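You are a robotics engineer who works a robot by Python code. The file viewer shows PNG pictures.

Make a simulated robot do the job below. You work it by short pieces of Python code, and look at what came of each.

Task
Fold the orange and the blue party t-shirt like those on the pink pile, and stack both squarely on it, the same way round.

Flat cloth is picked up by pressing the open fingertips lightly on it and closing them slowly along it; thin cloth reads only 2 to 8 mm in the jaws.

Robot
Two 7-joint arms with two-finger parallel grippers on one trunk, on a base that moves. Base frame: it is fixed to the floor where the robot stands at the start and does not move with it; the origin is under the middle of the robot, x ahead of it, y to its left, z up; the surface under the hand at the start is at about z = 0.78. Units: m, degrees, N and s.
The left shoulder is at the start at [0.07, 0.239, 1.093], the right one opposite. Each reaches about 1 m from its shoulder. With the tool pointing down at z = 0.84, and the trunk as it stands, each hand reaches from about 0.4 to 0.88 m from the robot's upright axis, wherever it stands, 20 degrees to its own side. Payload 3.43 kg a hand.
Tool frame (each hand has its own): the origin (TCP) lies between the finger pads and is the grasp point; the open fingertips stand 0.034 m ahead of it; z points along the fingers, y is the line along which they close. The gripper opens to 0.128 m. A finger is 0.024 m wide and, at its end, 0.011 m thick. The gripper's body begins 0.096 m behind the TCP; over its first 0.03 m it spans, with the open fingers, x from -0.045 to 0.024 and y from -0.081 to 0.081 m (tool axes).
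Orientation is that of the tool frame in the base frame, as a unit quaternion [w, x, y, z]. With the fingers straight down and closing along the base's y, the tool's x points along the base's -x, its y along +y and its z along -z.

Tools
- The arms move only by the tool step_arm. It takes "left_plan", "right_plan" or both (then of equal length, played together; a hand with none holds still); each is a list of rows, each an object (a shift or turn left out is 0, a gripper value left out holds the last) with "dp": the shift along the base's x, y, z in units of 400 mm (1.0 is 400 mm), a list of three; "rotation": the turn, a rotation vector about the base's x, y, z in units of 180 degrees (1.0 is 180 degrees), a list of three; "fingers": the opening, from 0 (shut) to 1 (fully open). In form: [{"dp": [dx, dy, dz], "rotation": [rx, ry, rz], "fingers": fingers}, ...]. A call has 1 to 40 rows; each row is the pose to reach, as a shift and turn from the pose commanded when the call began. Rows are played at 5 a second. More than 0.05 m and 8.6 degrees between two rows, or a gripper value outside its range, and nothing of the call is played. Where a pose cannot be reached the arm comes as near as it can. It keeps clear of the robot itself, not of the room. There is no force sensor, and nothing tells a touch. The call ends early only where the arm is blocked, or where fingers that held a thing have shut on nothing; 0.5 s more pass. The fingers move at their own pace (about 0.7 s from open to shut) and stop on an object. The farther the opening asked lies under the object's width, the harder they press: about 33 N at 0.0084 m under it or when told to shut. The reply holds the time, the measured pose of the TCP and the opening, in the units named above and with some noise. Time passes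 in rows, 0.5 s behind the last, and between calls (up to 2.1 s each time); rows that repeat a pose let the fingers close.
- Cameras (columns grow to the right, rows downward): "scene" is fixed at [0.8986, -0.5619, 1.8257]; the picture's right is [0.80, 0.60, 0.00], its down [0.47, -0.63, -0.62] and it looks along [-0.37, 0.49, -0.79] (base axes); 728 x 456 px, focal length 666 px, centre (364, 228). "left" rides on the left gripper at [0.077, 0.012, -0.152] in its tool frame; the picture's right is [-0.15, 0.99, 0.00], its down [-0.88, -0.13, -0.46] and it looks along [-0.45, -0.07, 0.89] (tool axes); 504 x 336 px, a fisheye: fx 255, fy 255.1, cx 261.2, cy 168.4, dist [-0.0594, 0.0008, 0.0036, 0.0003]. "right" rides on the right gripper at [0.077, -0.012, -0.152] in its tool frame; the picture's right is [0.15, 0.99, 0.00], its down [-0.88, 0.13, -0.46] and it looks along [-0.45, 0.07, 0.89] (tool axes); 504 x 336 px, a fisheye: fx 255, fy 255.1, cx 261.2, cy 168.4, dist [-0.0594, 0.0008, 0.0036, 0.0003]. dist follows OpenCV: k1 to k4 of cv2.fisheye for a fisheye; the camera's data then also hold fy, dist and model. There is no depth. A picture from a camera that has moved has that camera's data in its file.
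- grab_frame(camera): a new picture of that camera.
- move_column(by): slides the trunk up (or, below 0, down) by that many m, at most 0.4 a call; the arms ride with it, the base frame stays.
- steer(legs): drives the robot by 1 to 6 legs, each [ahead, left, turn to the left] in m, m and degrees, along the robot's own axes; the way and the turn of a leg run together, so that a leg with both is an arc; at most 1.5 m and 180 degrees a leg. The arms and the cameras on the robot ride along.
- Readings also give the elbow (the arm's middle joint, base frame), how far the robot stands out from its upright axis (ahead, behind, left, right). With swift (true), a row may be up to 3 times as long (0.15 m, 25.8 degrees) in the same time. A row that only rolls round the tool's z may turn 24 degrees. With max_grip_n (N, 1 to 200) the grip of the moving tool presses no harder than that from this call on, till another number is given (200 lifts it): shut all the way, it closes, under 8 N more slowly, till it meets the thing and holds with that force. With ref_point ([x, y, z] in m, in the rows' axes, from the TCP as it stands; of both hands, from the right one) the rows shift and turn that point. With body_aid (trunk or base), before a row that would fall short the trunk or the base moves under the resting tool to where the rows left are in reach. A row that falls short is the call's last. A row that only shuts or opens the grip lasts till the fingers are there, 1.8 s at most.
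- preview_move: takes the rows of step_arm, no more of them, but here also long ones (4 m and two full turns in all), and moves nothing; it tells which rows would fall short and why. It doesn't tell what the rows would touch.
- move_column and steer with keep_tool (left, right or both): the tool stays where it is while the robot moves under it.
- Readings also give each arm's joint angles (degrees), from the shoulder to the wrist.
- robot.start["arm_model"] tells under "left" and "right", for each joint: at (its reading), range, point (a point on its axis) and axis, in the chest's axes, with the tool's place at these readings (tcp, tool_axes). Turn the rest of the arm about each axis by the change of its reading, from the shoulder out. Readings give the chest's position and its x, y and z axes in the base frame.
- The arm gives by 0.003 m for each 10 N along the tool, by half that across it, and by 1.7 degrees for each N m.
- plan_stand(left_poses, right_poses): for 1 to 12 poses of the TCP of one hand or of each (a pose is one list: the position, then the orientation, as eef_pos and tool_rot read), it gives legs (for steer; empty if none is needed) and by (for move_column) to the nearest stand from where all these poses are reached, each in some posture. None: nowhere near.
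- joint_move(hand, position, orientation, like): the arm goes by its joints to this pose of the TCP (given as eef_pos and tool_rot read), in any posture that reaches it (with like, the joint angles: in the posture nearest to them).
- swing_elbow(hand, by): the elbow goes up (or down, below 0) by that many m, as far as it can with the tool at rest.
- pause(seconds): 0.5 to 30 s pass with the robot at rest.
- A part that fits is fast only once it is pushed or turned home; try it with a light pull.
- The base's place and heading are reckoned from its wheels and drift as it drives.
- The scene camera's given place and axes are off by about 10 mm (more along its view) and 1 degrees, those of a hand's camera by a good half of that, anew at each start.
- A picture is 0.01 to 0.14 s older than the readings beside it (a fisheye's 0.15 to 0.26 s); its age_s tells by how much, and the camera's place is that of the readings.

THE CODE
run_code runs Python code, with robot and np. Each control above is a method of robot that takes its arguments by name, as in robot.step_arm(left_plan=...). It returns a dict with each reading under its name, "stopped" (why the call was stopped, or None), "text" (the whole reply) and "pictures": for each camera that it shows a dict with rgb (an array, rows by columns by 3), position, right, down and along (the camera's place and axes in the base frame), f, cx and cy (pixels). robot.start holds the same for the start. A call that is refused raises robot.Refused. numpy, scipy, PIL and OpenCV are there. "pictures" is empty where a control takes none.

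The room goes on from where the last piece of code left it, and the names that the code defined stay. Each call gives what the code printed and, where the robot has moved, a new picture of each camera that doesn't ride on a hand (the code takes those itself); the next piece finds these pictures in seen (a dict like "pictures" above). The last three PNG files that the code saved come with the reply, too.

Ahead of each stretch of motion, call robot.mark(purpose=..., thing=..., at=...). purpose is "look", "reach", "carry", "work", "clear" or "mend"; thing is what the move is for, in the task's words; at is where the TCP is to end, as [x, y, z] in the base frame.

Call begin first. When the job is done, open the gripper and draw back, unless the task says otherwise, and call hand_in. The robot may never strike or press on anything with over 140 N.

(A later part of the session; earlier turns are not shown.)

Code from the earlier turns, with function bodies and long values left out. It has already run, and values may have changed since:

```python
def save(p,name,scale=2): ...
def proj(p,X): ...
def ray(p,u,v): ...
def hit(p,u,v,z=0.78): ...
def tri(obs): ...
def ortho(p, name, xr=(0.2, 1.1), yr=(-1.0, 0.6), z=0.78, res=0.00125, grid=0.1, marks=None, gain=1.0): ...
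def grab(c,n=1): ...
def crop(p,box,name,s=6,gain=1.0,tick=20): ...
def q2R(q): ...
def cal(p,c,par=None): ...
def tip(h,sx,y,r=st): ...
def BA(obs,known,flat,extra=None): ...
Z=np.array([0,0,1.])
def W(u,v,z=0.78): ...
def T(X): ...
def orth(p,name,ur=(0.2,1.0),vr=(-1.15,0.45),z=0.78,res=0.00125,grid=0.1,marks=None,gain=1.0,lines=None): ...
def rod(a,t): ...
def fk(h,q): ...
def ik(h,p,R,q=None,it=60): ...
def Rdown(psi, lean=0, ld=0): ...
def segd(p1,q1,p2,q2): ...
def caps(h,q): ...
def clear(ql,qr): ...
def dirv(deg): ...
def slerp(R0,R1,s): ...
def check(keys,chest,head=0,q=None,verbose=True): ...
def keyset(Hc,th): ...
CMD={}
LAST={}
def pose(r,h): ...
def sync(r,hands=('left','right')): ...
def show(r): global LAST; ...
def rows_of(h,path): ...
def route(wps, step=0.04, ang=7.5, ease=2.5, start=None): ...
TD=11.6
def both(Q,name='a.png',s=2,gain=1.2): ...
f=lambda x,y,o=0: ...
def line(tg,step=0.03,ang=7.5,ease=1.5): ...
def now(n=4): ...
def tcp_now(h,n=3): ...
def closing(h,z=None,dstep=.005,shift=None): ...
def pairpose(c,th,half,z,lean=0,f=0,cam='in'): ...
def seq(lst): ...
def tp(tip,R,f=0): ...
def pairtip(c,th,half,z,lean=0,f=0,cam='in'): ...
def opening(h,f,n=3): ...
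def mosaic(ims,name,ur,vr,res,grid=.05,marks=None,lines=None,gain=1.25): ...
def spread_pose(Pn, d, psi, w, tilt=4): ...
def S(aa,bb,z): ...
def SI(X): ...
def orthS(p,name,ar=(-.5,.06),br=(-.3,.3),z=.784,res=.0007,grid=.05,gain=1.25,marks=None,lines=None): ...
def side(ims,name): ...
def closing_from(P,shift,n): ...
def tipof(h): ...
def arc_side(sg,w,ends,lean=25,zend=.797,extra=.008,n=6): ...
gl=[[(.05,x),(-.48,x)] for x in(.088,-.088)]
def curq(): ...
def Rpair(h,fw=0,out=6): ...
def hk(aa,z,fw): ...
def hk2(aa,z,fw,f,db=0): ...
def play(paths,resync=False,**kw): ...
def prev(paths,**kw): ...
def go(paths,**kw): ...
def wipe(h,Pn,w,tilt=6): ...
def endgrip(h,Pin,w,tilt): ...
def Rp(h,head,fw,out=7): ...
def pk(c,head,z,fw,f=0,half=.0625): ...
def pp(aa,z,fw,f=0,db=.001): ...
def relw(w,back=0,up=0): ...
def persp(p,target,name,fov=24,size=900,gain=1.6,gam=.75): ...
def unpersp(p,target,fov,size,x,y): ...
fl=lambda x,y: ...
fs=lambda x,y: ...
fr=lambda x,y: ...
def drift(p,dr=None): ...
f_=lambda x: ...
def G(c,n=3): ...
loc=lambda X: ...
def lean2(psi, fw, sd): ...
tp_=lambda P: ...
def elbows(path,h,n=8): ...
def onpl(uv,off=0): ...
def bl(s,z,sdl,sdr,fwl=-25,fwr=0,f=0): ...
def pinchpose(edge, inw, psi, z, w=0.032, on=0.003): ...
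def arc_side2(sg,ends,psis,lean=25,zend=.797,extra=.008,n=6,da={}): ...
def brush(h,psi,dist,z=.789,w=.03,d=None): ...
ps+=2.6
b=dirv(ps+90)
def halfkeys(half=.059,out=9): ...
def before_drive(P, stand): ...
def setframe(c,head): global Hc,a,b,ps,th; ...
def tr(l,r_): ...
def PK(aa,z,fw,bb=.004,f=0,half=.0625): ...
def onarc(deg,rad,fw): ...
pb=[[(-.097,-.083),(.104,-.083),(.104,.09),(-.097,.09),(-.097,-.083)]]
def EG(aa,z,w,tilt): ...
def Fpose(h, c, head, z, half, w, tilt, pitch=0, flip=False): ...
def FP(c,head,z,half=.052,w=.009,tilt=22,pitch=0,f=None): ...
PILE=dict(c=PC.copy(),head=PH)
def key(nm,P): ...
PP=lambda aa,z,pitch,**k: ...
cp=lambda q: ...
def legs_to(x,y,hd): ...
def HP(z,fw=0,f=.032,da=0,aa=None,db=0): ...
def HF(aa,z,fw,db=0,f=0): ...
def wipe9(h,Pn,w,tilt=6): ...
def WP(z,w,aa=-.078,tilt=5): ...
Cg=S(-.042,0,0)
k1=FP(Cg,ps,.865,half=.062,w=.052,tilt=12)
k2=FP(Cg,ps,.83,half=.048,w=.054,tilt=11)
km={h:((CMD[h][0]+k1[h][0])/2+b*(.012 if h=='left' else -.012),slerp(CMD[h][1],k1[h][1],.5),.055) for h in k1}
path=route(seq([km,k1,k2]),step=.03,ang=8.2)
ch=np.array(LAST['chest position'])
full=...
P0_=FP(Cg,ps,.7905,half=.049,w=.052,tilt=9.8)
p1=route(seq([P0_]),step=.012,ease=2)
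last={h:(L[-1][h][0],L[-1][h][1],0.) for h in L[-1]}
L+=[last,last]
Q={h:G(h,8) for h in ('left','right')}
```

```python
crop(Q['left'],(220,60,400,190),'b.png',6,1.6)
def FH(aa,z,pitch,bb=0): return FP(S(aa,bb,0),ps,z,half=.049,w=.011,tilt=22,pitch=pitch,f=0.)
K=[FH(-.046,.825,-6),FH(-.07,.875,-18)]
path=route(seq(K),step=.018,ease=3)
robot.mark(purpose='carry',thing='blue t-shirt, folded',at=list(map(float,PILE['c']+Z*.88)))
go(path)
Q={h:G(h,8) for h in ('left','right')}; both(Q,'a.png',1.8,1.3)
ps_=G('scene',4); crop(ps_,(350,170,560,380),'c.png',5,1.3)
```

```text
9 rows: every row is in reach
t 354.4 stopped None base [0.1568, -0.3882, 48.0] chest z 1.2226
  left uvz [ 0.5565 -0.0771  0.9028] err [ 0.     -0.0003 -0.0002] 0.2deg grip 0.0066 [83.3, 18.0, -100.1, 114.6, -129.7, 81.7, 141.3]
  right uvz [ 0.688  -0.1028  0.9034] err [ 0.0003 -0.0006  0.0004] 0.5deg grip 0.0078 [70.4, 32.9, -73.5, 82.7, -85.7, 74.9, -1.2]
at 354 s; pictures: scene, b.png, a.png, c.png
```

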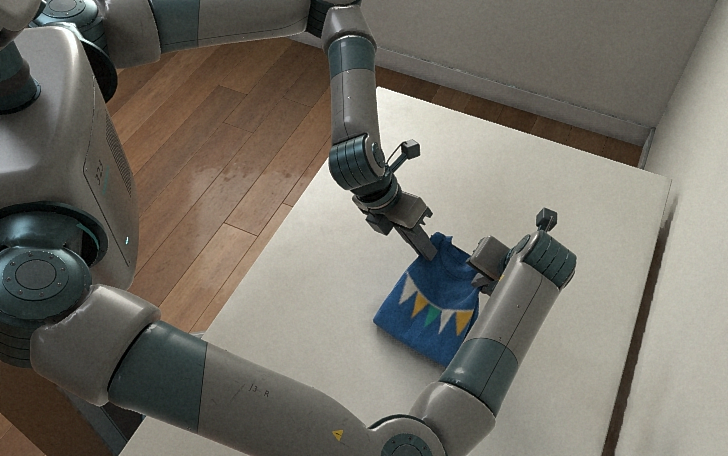

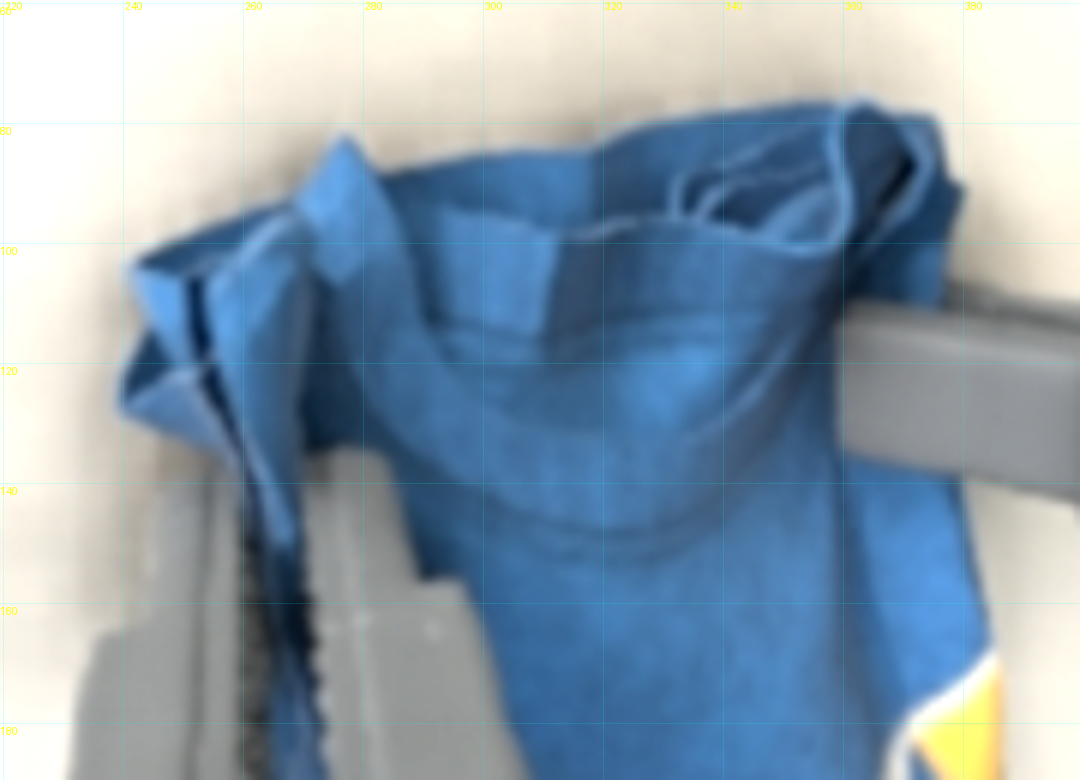

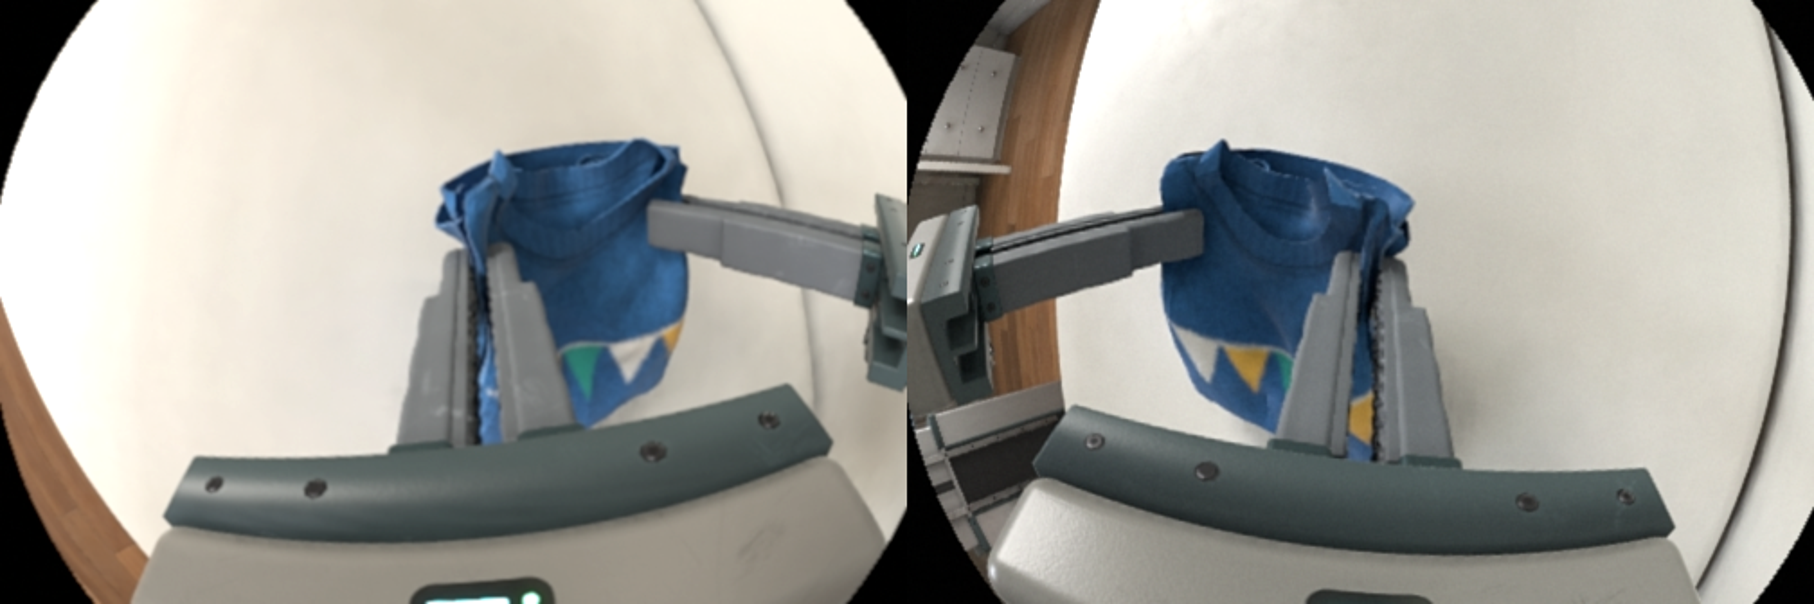

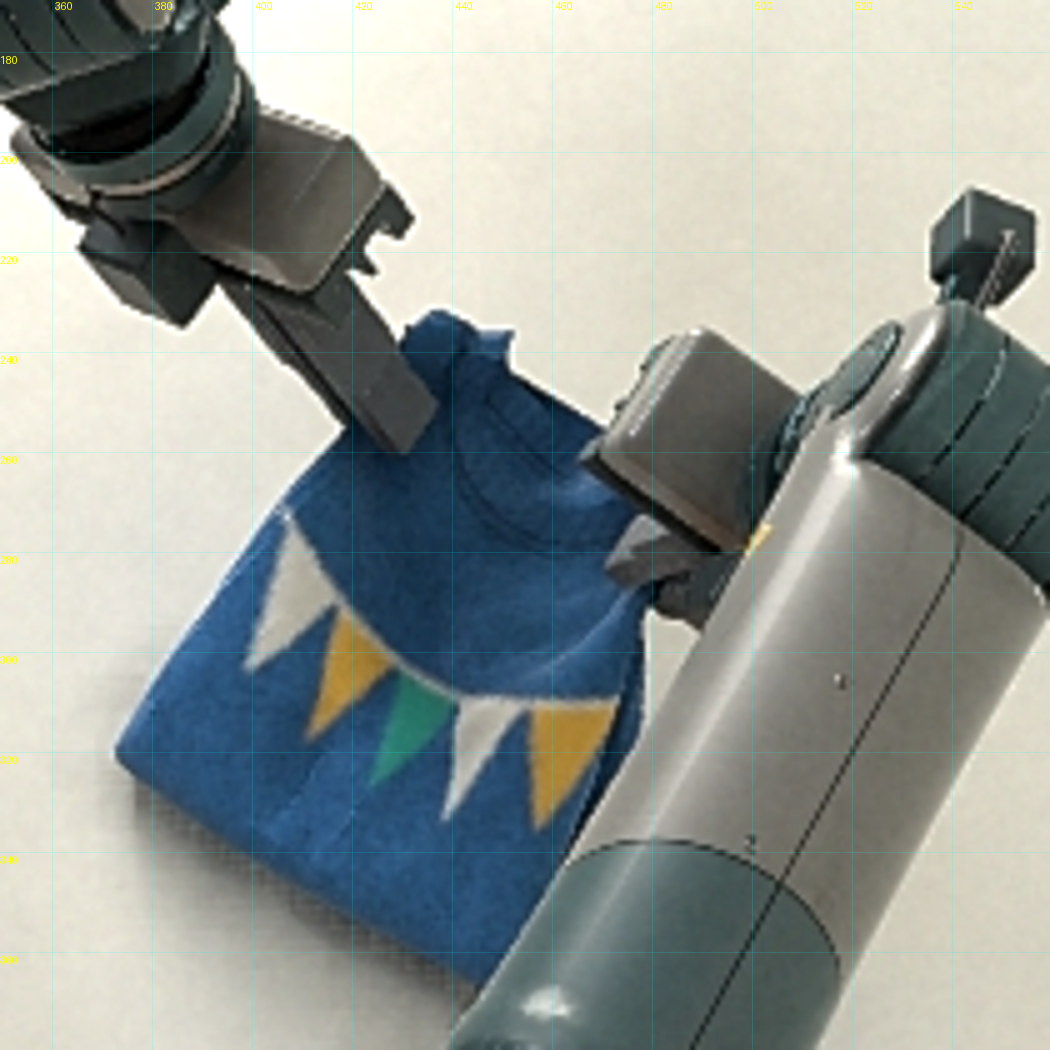

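```python
cS=W(-.11,-.82,0); STP2=(cS[0],cS[1],TD+12)
def PB(aa,z,pitch,bb=0,half=.049,w=.011,tilt=22,f=0.,dh=0): return FP(PILE['c']+aa*dirv(PILE['head'])+bb*dirv(PILE['head']+90),PILE['head']+dh,z,half=half,w=w,tilt=tilt,pitch=pitch,f=f)
hang=PB(-.08,1.05,-25)
tg={h:before_drive(hang[h],STP2) for h in hang}
print({h:SI(tg[h][0]) for h in tg})
K=[FH(-.11,.93,-24),FH(-.145,.985,-25),tg]
path=route(seq(K),step=.028,ease=3)
KP=[key('hang',hang),key('touch',PB(-.07,.99,-25)),key('mid',PB(.02,.92,-15)),key('down',PB(.07,.85,0)),key('open',PB(.07,.85,0,half=.075,w=.04,tilt=8))]
q=curq(); check([key(str(i),k) for i,k in enumerate(K)],np.array(LAST['chest position']),48.0,q)
check(KP,W(-.11,-.82,1.223)+.006*dirv(TD+12),TD+12,q)
go(path)
Q={h:G(h,6) for h in ('left','right')}; both(Q,'a.png',1.8,1.3)
ps_=G('scene',4); crop(ps_,(250,170,560,456),'c.png',3.5,1.3)
```

```text
{'left': array([-0.2422,  0.1099,  1.0767]), 'right': array([-0.284 , -0.0171,  1.0767])}
0          [0. 0.] [0.035 0.227] [  88   11  -99  118 -127   92  147] [ 70  41 -70  95 -84  72   1]
1          [0. 0.] [0.035 0.198] [  92    7  -94  120 -121   98  150] [ 73  47 -68 101 -81  75   4]
2          [0. 0.] [0.035 0.114] [  98    4  -87  132 -113   98  146] [ 76  65 -64 131 -84  72  36]
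hang       [0. 0.] [0.035 0.115] [  98    3  -87  131 -113   98  146] [ 76  65 -63 131 -83  72  35]
touch      [0. 0.] [0.035 0.124] [  93    4  -94  131 -122   96  146] [ 70  65 -67 130 -90  66  33]
mid        [0. 0.] [0.035 0.243] [  85   18  -96  120 -123   77  128] [ 70  49 -72 108 -90  72  28]
down       [0. 0.] [0.035 0.311] [  79   23  -95  104 -109   63  108] [ 71  34 -77  83 -85  81  21]
open       [0. 0.] [0.041 0.317] [  83   20  -98  101 -101   74  107] [ 75  34 -82  86 -95  85  27]
14 rows: every row is in reach
t 358.4 stopped None base [0.1568, -0.3882, 48.0] chest z 1.2227
  left uvz [ 0.4837 -0.2295  1.0766] err [ 0.0007 -0.0008 -0.0001] 0.5deg grip 0.0066 [98.5, 3.6, -86.7, 132.3, -112.3, 98.3, 146.8]
  right uvz [ 0.5994 -0.2946  1.0765] err [-0.0004 -0.0007 -0.0002] 0.5deg grip 0.0078 [76.5, 64.7, -63.2, 131.4, -83.2, 71.7, 36.4]
Traceback (most recent call last):
  File "code117", line 13, in <module>
    ps_=G('scene',4); crop(ps_,(250,170,560,456),'c.png',3.5,1.3)
                      ~~~~^^^^^^^^^^^^^^^^^^^^^^^^^^^^^^^^^^^^^^^
  File "code3", line 12, in crop
    im=im.resize((im.width*s,im.height*s),Image.BICUBIC); D=ImageDraw.Draw(im,'RGBA')
TypeError: 'float' object cannot be interpreted as an integer
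at 363 s; pictures: scene, a.png
```

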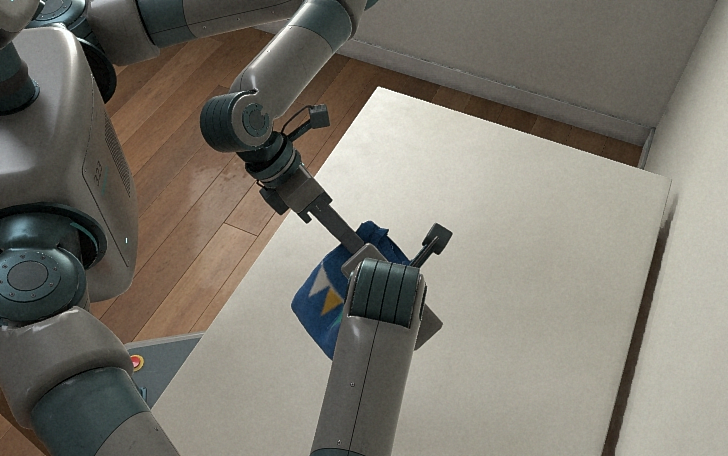

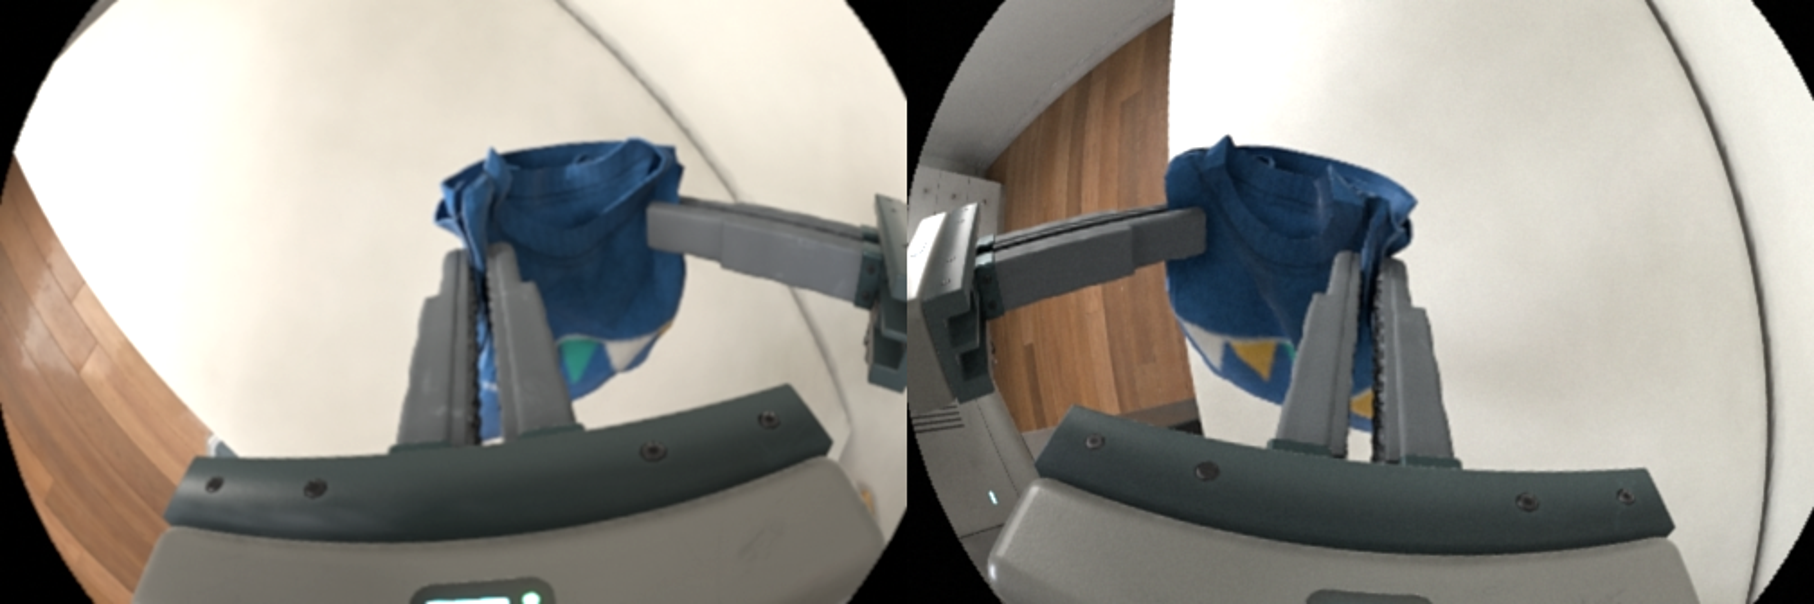

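```python
crop(ps_,(270,200,420,370),'a.png',6,1.5)
crop(Q['right'],(120,60,300,260),'b.png',5,1.7)
crop(Q['left'],(220,60,400,260),'c.png',5,1.7)
```

```text
at 363 s; pictures: a.png, b.png, c.png
```

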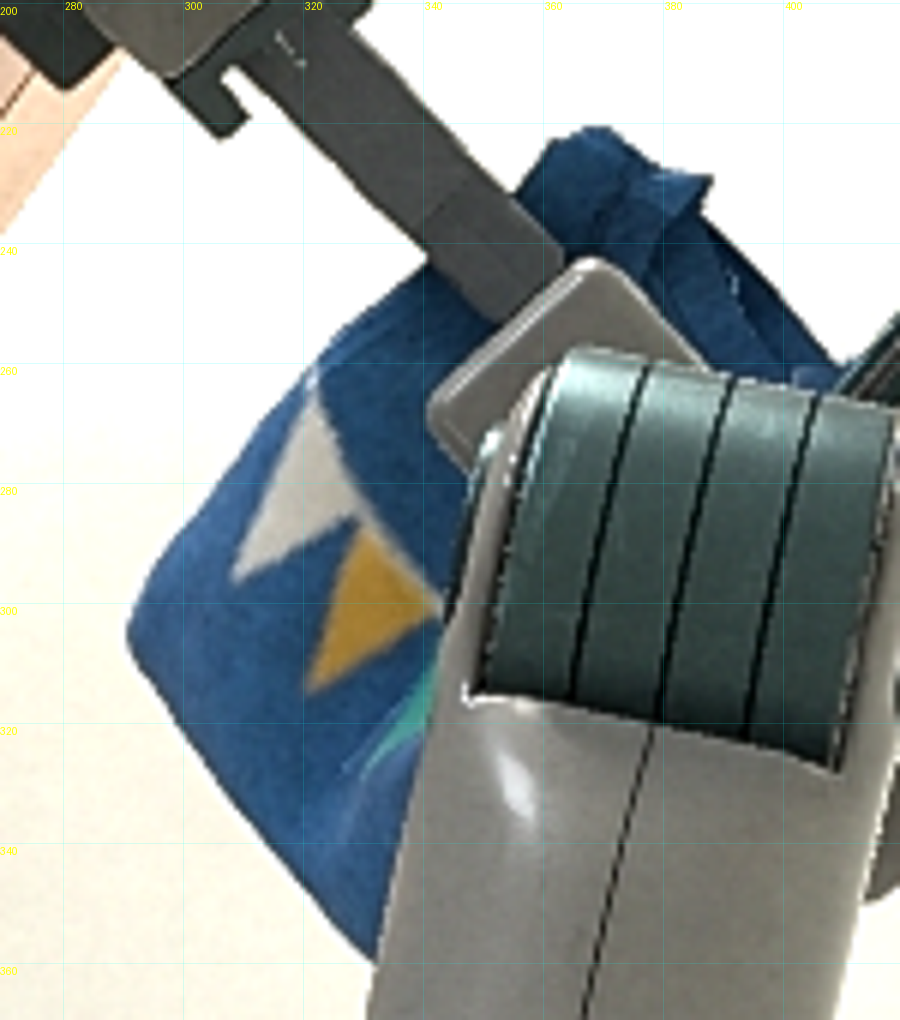

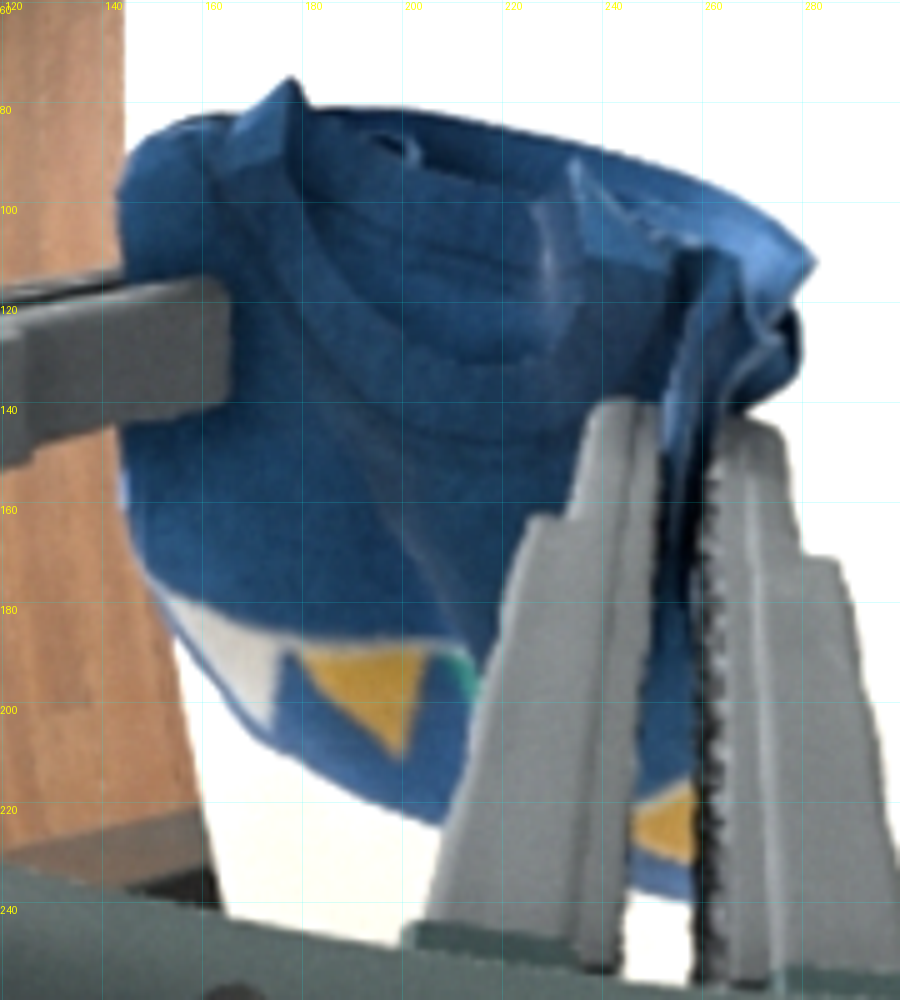

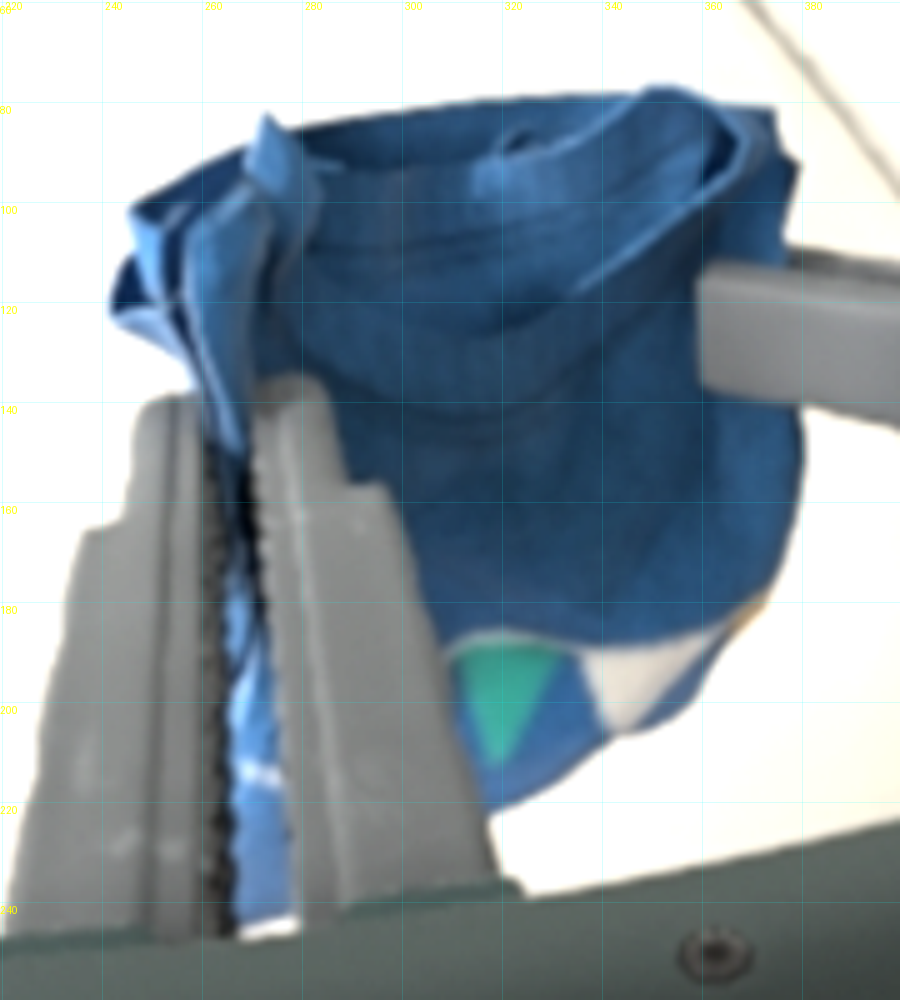

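```python
tm=(tipof('left')+tipof('right'))/2; bv=tipof('left')-tipof('right'); bv/=np.linalg.norm(bv); av=np.cross(bv,Z)
rel=lambda X:np.round([(X-tm)@av,(X-tm)@bv,(X-tm)[2]],3)
def t2(*obs):
    X=tri(list(obs)); X=X[0] if isinstance(X,tuple) else X
    return rel(X),[round(float(np.linalg.norm(proj(p,X)-np.array([c,r_]))),1) for p,c,r_ in obs]
print('white tip',t2((ps_,308.3,296.5),(Q['right'],173.5,206)))
print('yellow tip',t2((ps_,320.5,315),(Q['right'],199.5,211.5)))
print('green tip',t2((ps_,329,329.5),(Q['left'],319.5,213.5)))
print('neck',t2((ps_,388,228.5),(Q['right'],178,75),(Q['left'],273,82)))
for z in (.89,.90,.91,.92,.93): print('corner',z,rel(hit(ps_,290.5,305,z)),rel(hit(ps_,331,359,z)))
```

```text
white tip (array([-0.087,  0.043, -0.05 ]), [0.5, 0.7])
yellow tip (array([-0.085,  0.014, -0.065]), [0.2, 0.2])
green tip (array([-0.086, -0.01 , -0.071]), [0.2, 0.2])
neck (array([0.05 , 0.037, 0.019]), [2.4, 2.7, 1.3])
corner 0.89 [-0.091  0.107 -0.158] [-0.088 -0.014 -0.158]
corner 0.9 [-0.093  0.102 -0.148] [-0.091 -0.018 -0.148]
corner 0.91 [-0.096  0.096 -0.138] [-0.093 -0.023 -0.138]
corner 0.92 [-0.098  0.09  -0.128] [-0.096 -0.027 -0.128]
corner 0.93 [-0.1    0.085 -0.118] [-0.098 -0.031 -0.118]
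at 363 s; pictures: none, as the robot has not moved
```

```python
lg=legs_to(*STP2); print(lg)
r=robot.steer(legs=lg); sync(r); show(r)
setframe(PILE['c'],PILE['head'])
print(SI(tipof('left')),SI(tipof('right')))
Q={h:G(h,8) for h in ('left','right')}; both(Q,'a.png',1.8,1.3)
side([orthS(Q[h],None,(-.15,.2),(-.15,.15),z=.848,res=0.0004,gain=1.3,lines=pb) for h in ('left','right')],'b.png')
```

```text
[[-0.33912111814419754, -0.29852130430684226, -24.4]]
t 369.0 stopped None base [0.0641, -0.8244, 24.7] chest z 1.2227
  left uvz [ 0.3416 -0.8137  1.0769] err [0. 0. 0.] 0.0deg grip 0.0063 [98.6, 3.5, -86.7, 132.3, -112.3, 98.3, 146.8]
  right uvz [ 0.4223 -0.919   1.077 ] err [0. 0. 0.] 0.0deg grip 0.0075 [76.6, 64.8, -63.2, 131.8, -83.7, 71.7, 37.0]
[-0.0701  0.0581  1.0483] [-0.0682 -0.0493  1.0485]
at 374 s; pictures: scene, a.png, b.png
```

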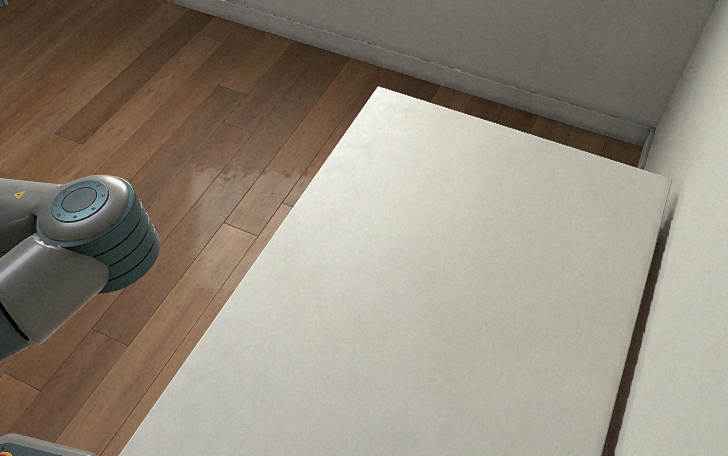

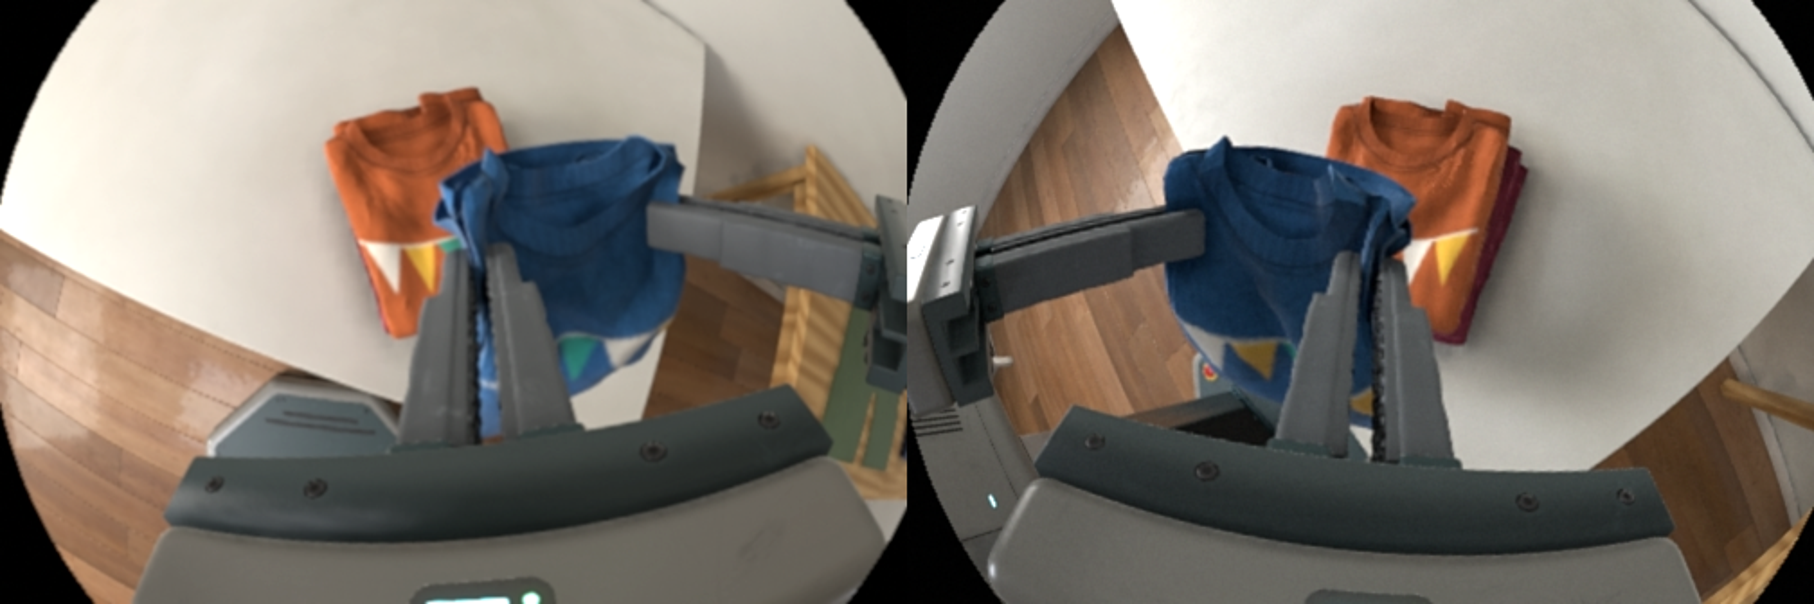

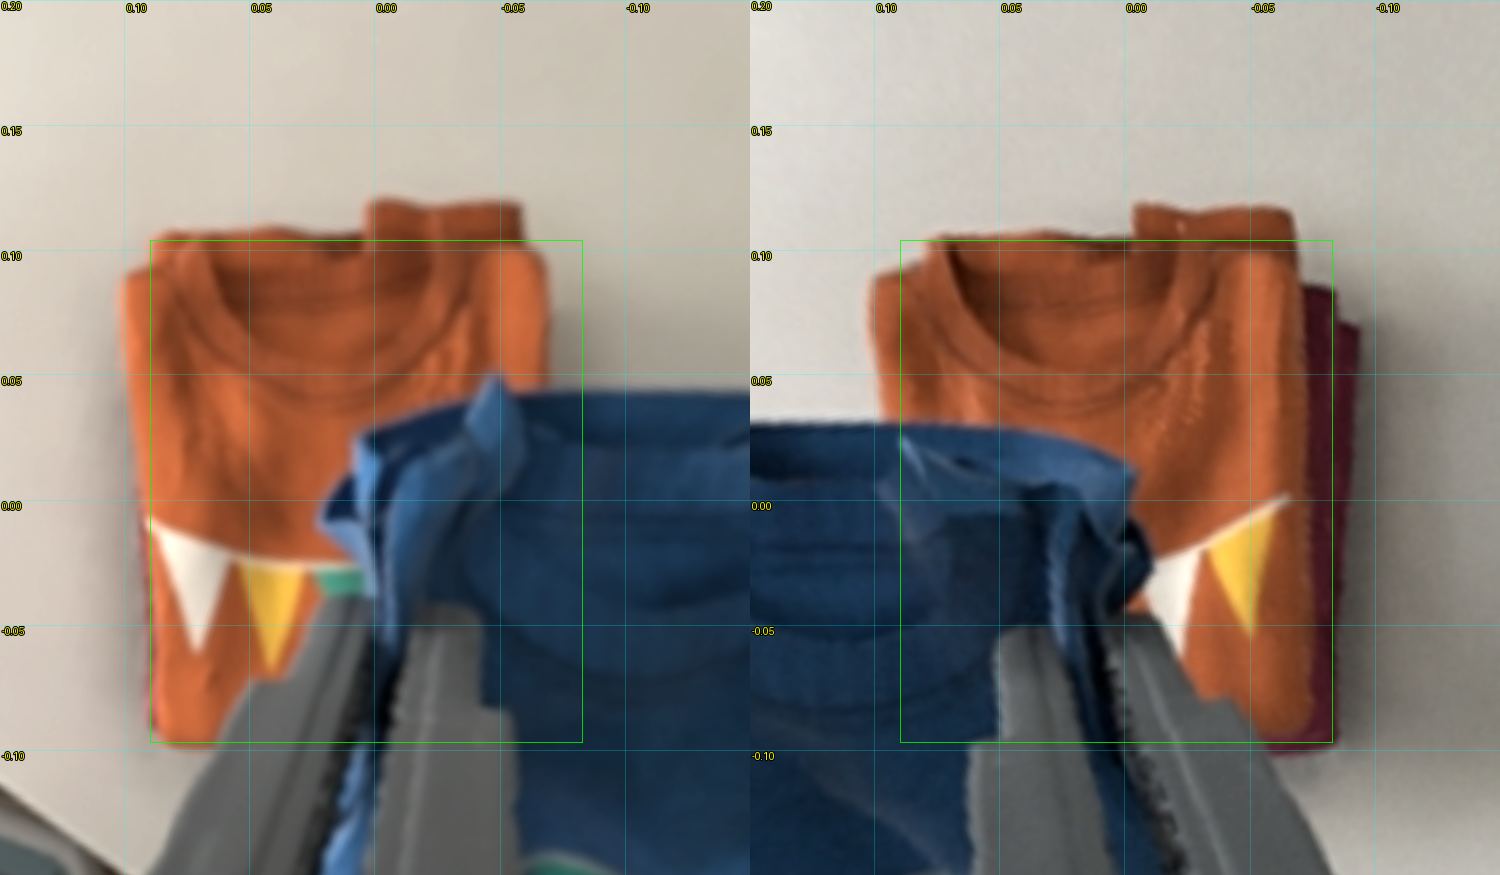

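```python
def PL_(aa,z,pitch,**k): return PB(aa,z,pitch,bb=.008+.026*aa,dh=1.5,**k)
K=[PL_(-.042,1.027,-25),PL_(-.008,.992,-24),PL_(.022,.956,-19),PL_(.046,.916,-12),PL_(.059,.882,-5),PL_(.065,.860,0)]
path=route(seq(K),step=.016,ease=3)
robot.mark(purpose='carry',thing='blue t-shirt, onto the pile',at=list(map(float,K[-1]['left'][0])))
go(path)
Q={h:G(h,8) for h in ('left','right')}; both(Q,'a.png',1.8,1.3)
side([orthS(Q[h],None,(-.15,.2),(-.15,.15),z=.868,res=0.0004,gain=1.4,lines=pb) for h in ('left','right')],'b.png')
```

```text
19 rows: every row is in reach
t 379.3 stopped None base [0.0641, -0.8244, 24.7] chest z 1.2224
  left uvz [ 0.4562 -0.7196  0.8897] err [-0.0002  0.0018  0.0002] 0.3deg grip 0.0063 [78.1, 24.4, -92.6, 109.0, -111.3, 65.6, 112.3]
  right uvz [ 0.5396 -0.8259  0.8899] err [0.0011 0.001  0.0004] 0.4deg grip 0.0075 [71.2, 36.4, -76.7, 88.9, -85.7, 81.9, 24.5]
at 381 s; pictures: scene, a.png, b.png
```

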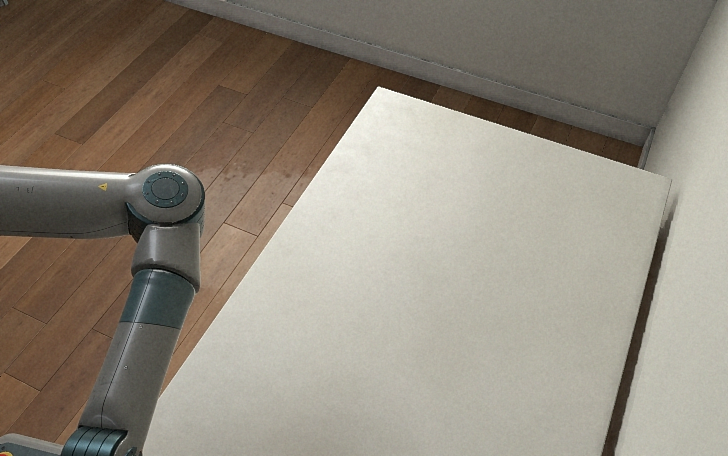

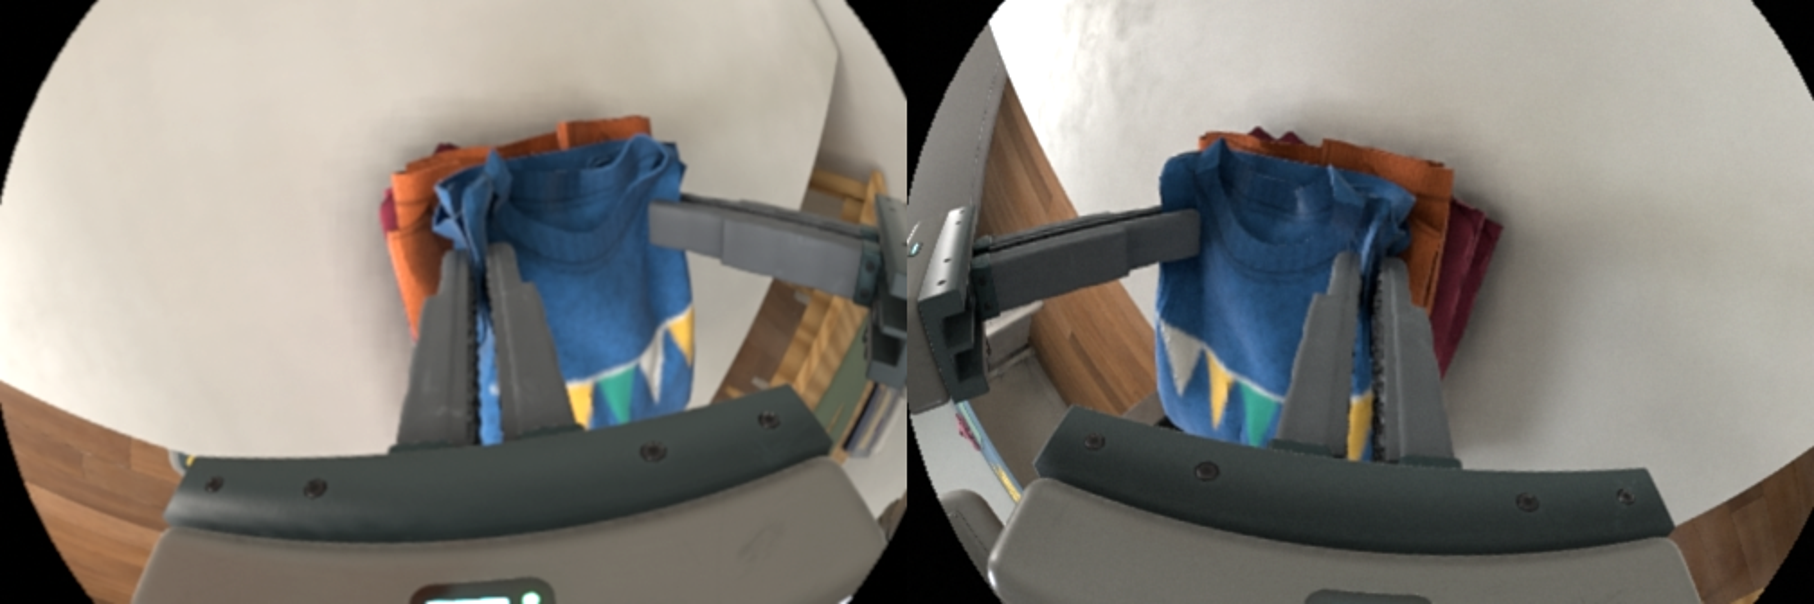

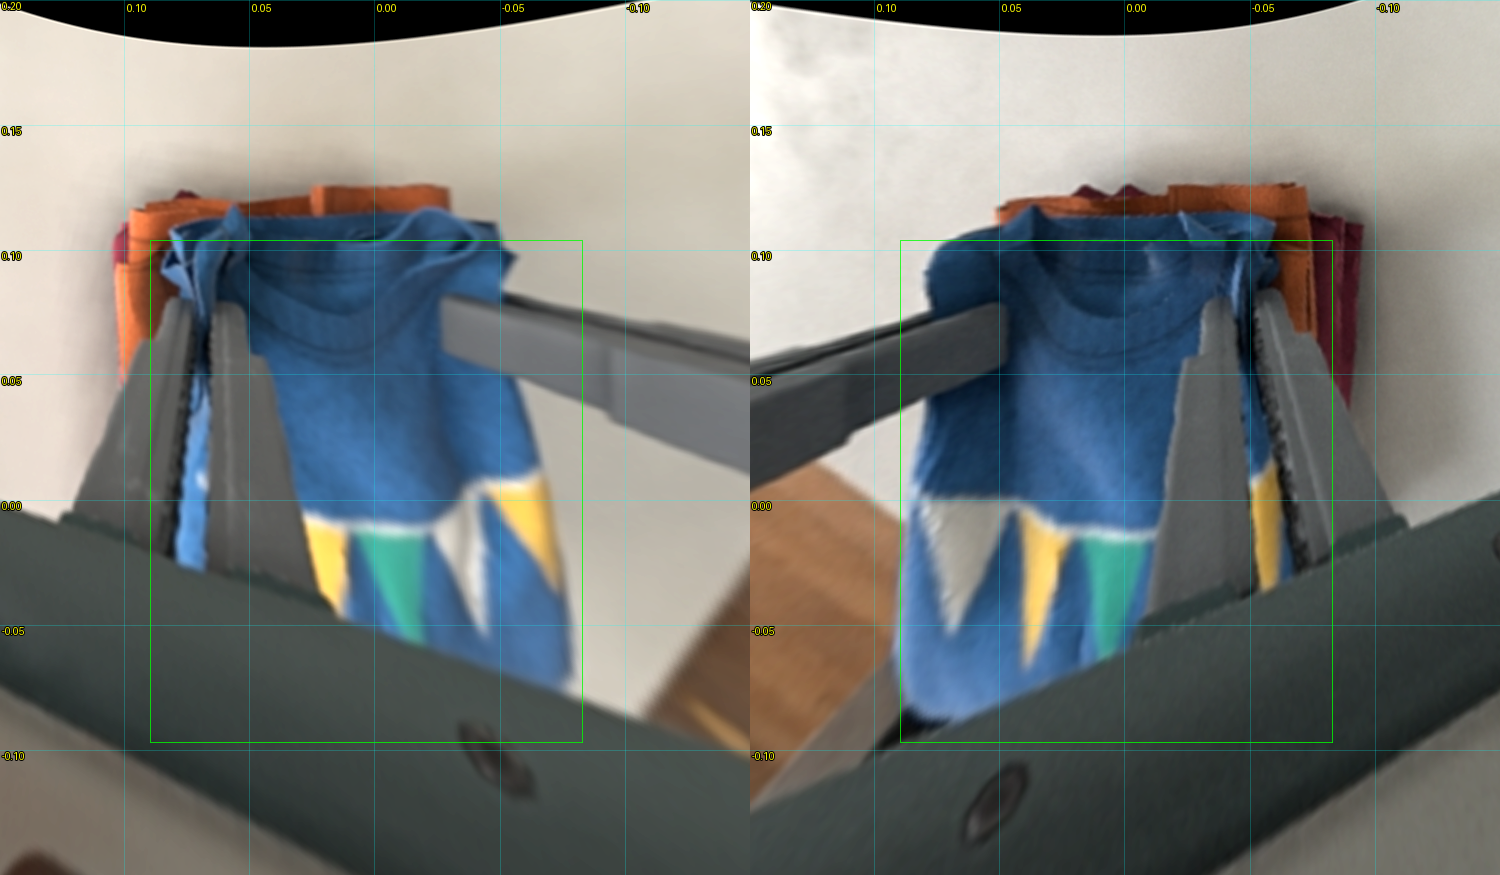

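```python
def RL(z,half,w,tilt,f=None,aa=.063,pitch=0): 
    return PL_(aa,z,pitch,half=half,w=w,tilt=tilt,f=(w if f is None else f))
k0=RL(.857,.052,.011,22,0.)
K=[RL(.859,.052,.022,18),RL(.863,.054,.040,11.5),RL(.865,.063,.046,9),RL(.859,.072,.046,8),RL(.850,.078,.046,8)]
p1=route(seq(K),step=.007,ang=5,ease=1.5,start={h:(k0[h][0],k0[h][1],.011) for h in k0})
K2=[RL(.885,.080,.046,8),RL(.99,.085,.06,12,aa=.03,pitch=-8)]
p2=route(seq(K2),step=.035,ease=2,start={h:p1[h][-1] for h in p1})
path={h:[k0[h]]+p1[h]+[p1[h][-1]]+p2[h] for h in p1}
robot.mark(purpose='clear',thing='blue t-shirt',at=list(map(float,K2[-1]['left'][0])))
go(path)
Q={h:G(h,8) for h in ('left','right')}; both(Q,'a.png',1.8,1.3)
side([orthS(Q[h],None,(-.15,.2),(-.15,.15),z=.868,res=0.0004,gain=1.4,lines=pb) for h in ('left','right')],'b.png')
```

```text
18 rows: every row is in reach
t 385.1 stopped None base [0.0641, -0.8244, 24.7] chest z 1.2224
  left uvz [ 0.3923 -0.7013  1.0168] err [0.     0.0009 0.    ] 0.1deg grip 0.0597 [93.9, 22.7, -90.3, 122.1, -99.8, 83.6, 124.1]
  right uvz [ 0.5425 -0.8939  1.0164] err [ 0.0011 -0.0001 -0.0004] 0.3deg grip 0.0597 [81.3, 46.5, -73.4, 103.6, -87.6, 88.2, 31.0]
at 385 s; pictures: scene, a.png, b.png
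```

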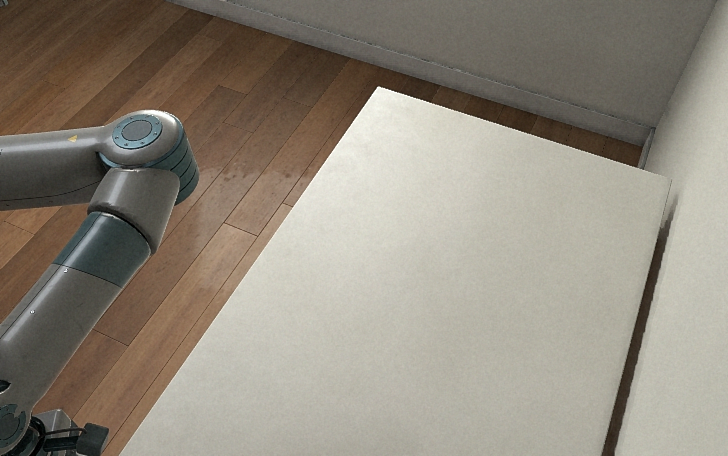

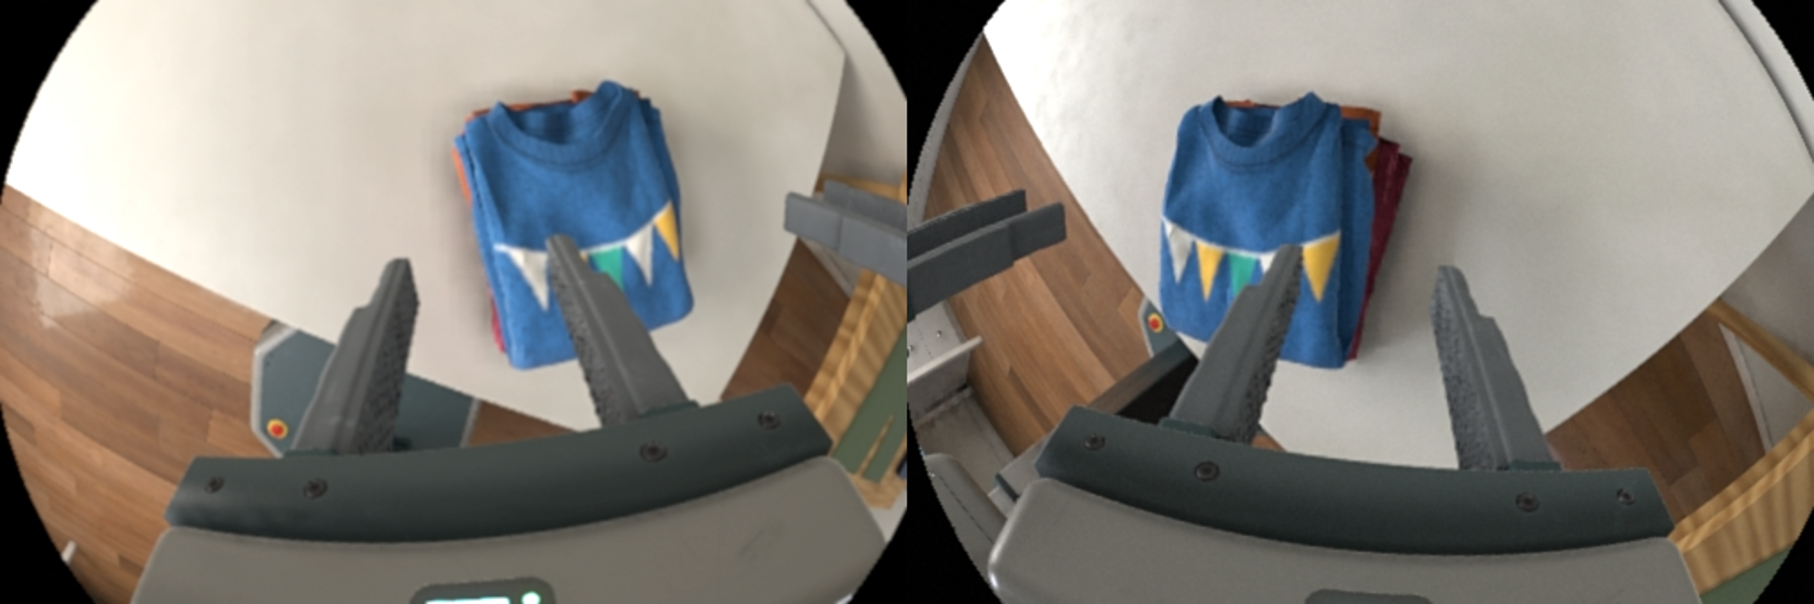

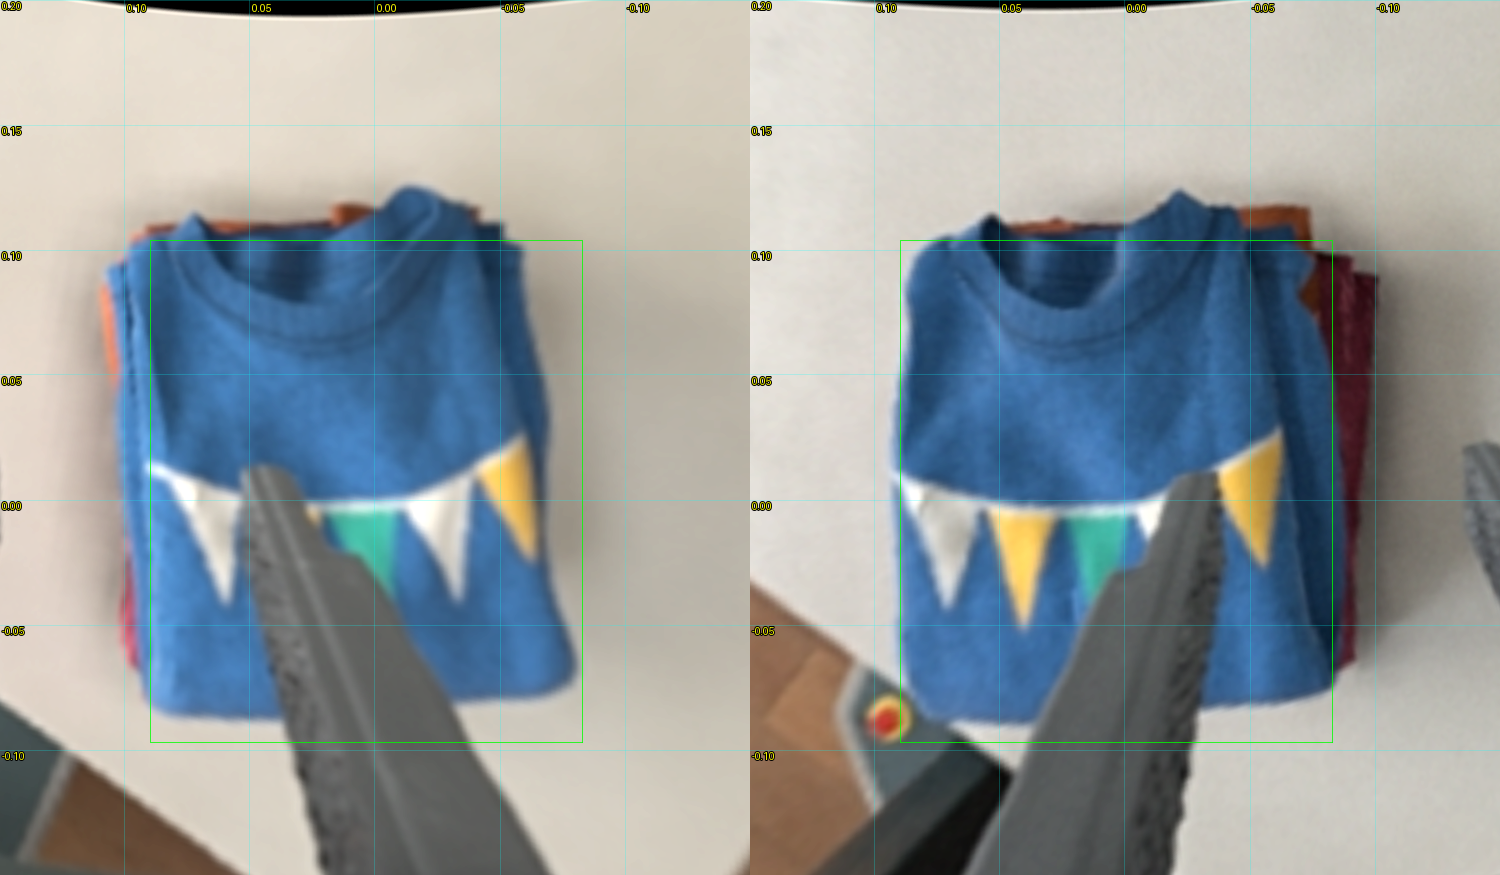

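```python
Q={h:G(h,12) for h in ('left','right')}
crop(Q['left'],(235,30,405,220),'a.png',6,1.5)
crop(Q['right'],(125,35,295,225),'b.png',6,1.6)
print(SI(Q['left']['position']),SI(Q['right']['position']))
```

```text
[0.0793 0.1561 1.1764] [ 0.0925 -0.1344  1.1778]
at 385 s; pictures: a.png, b.png
```

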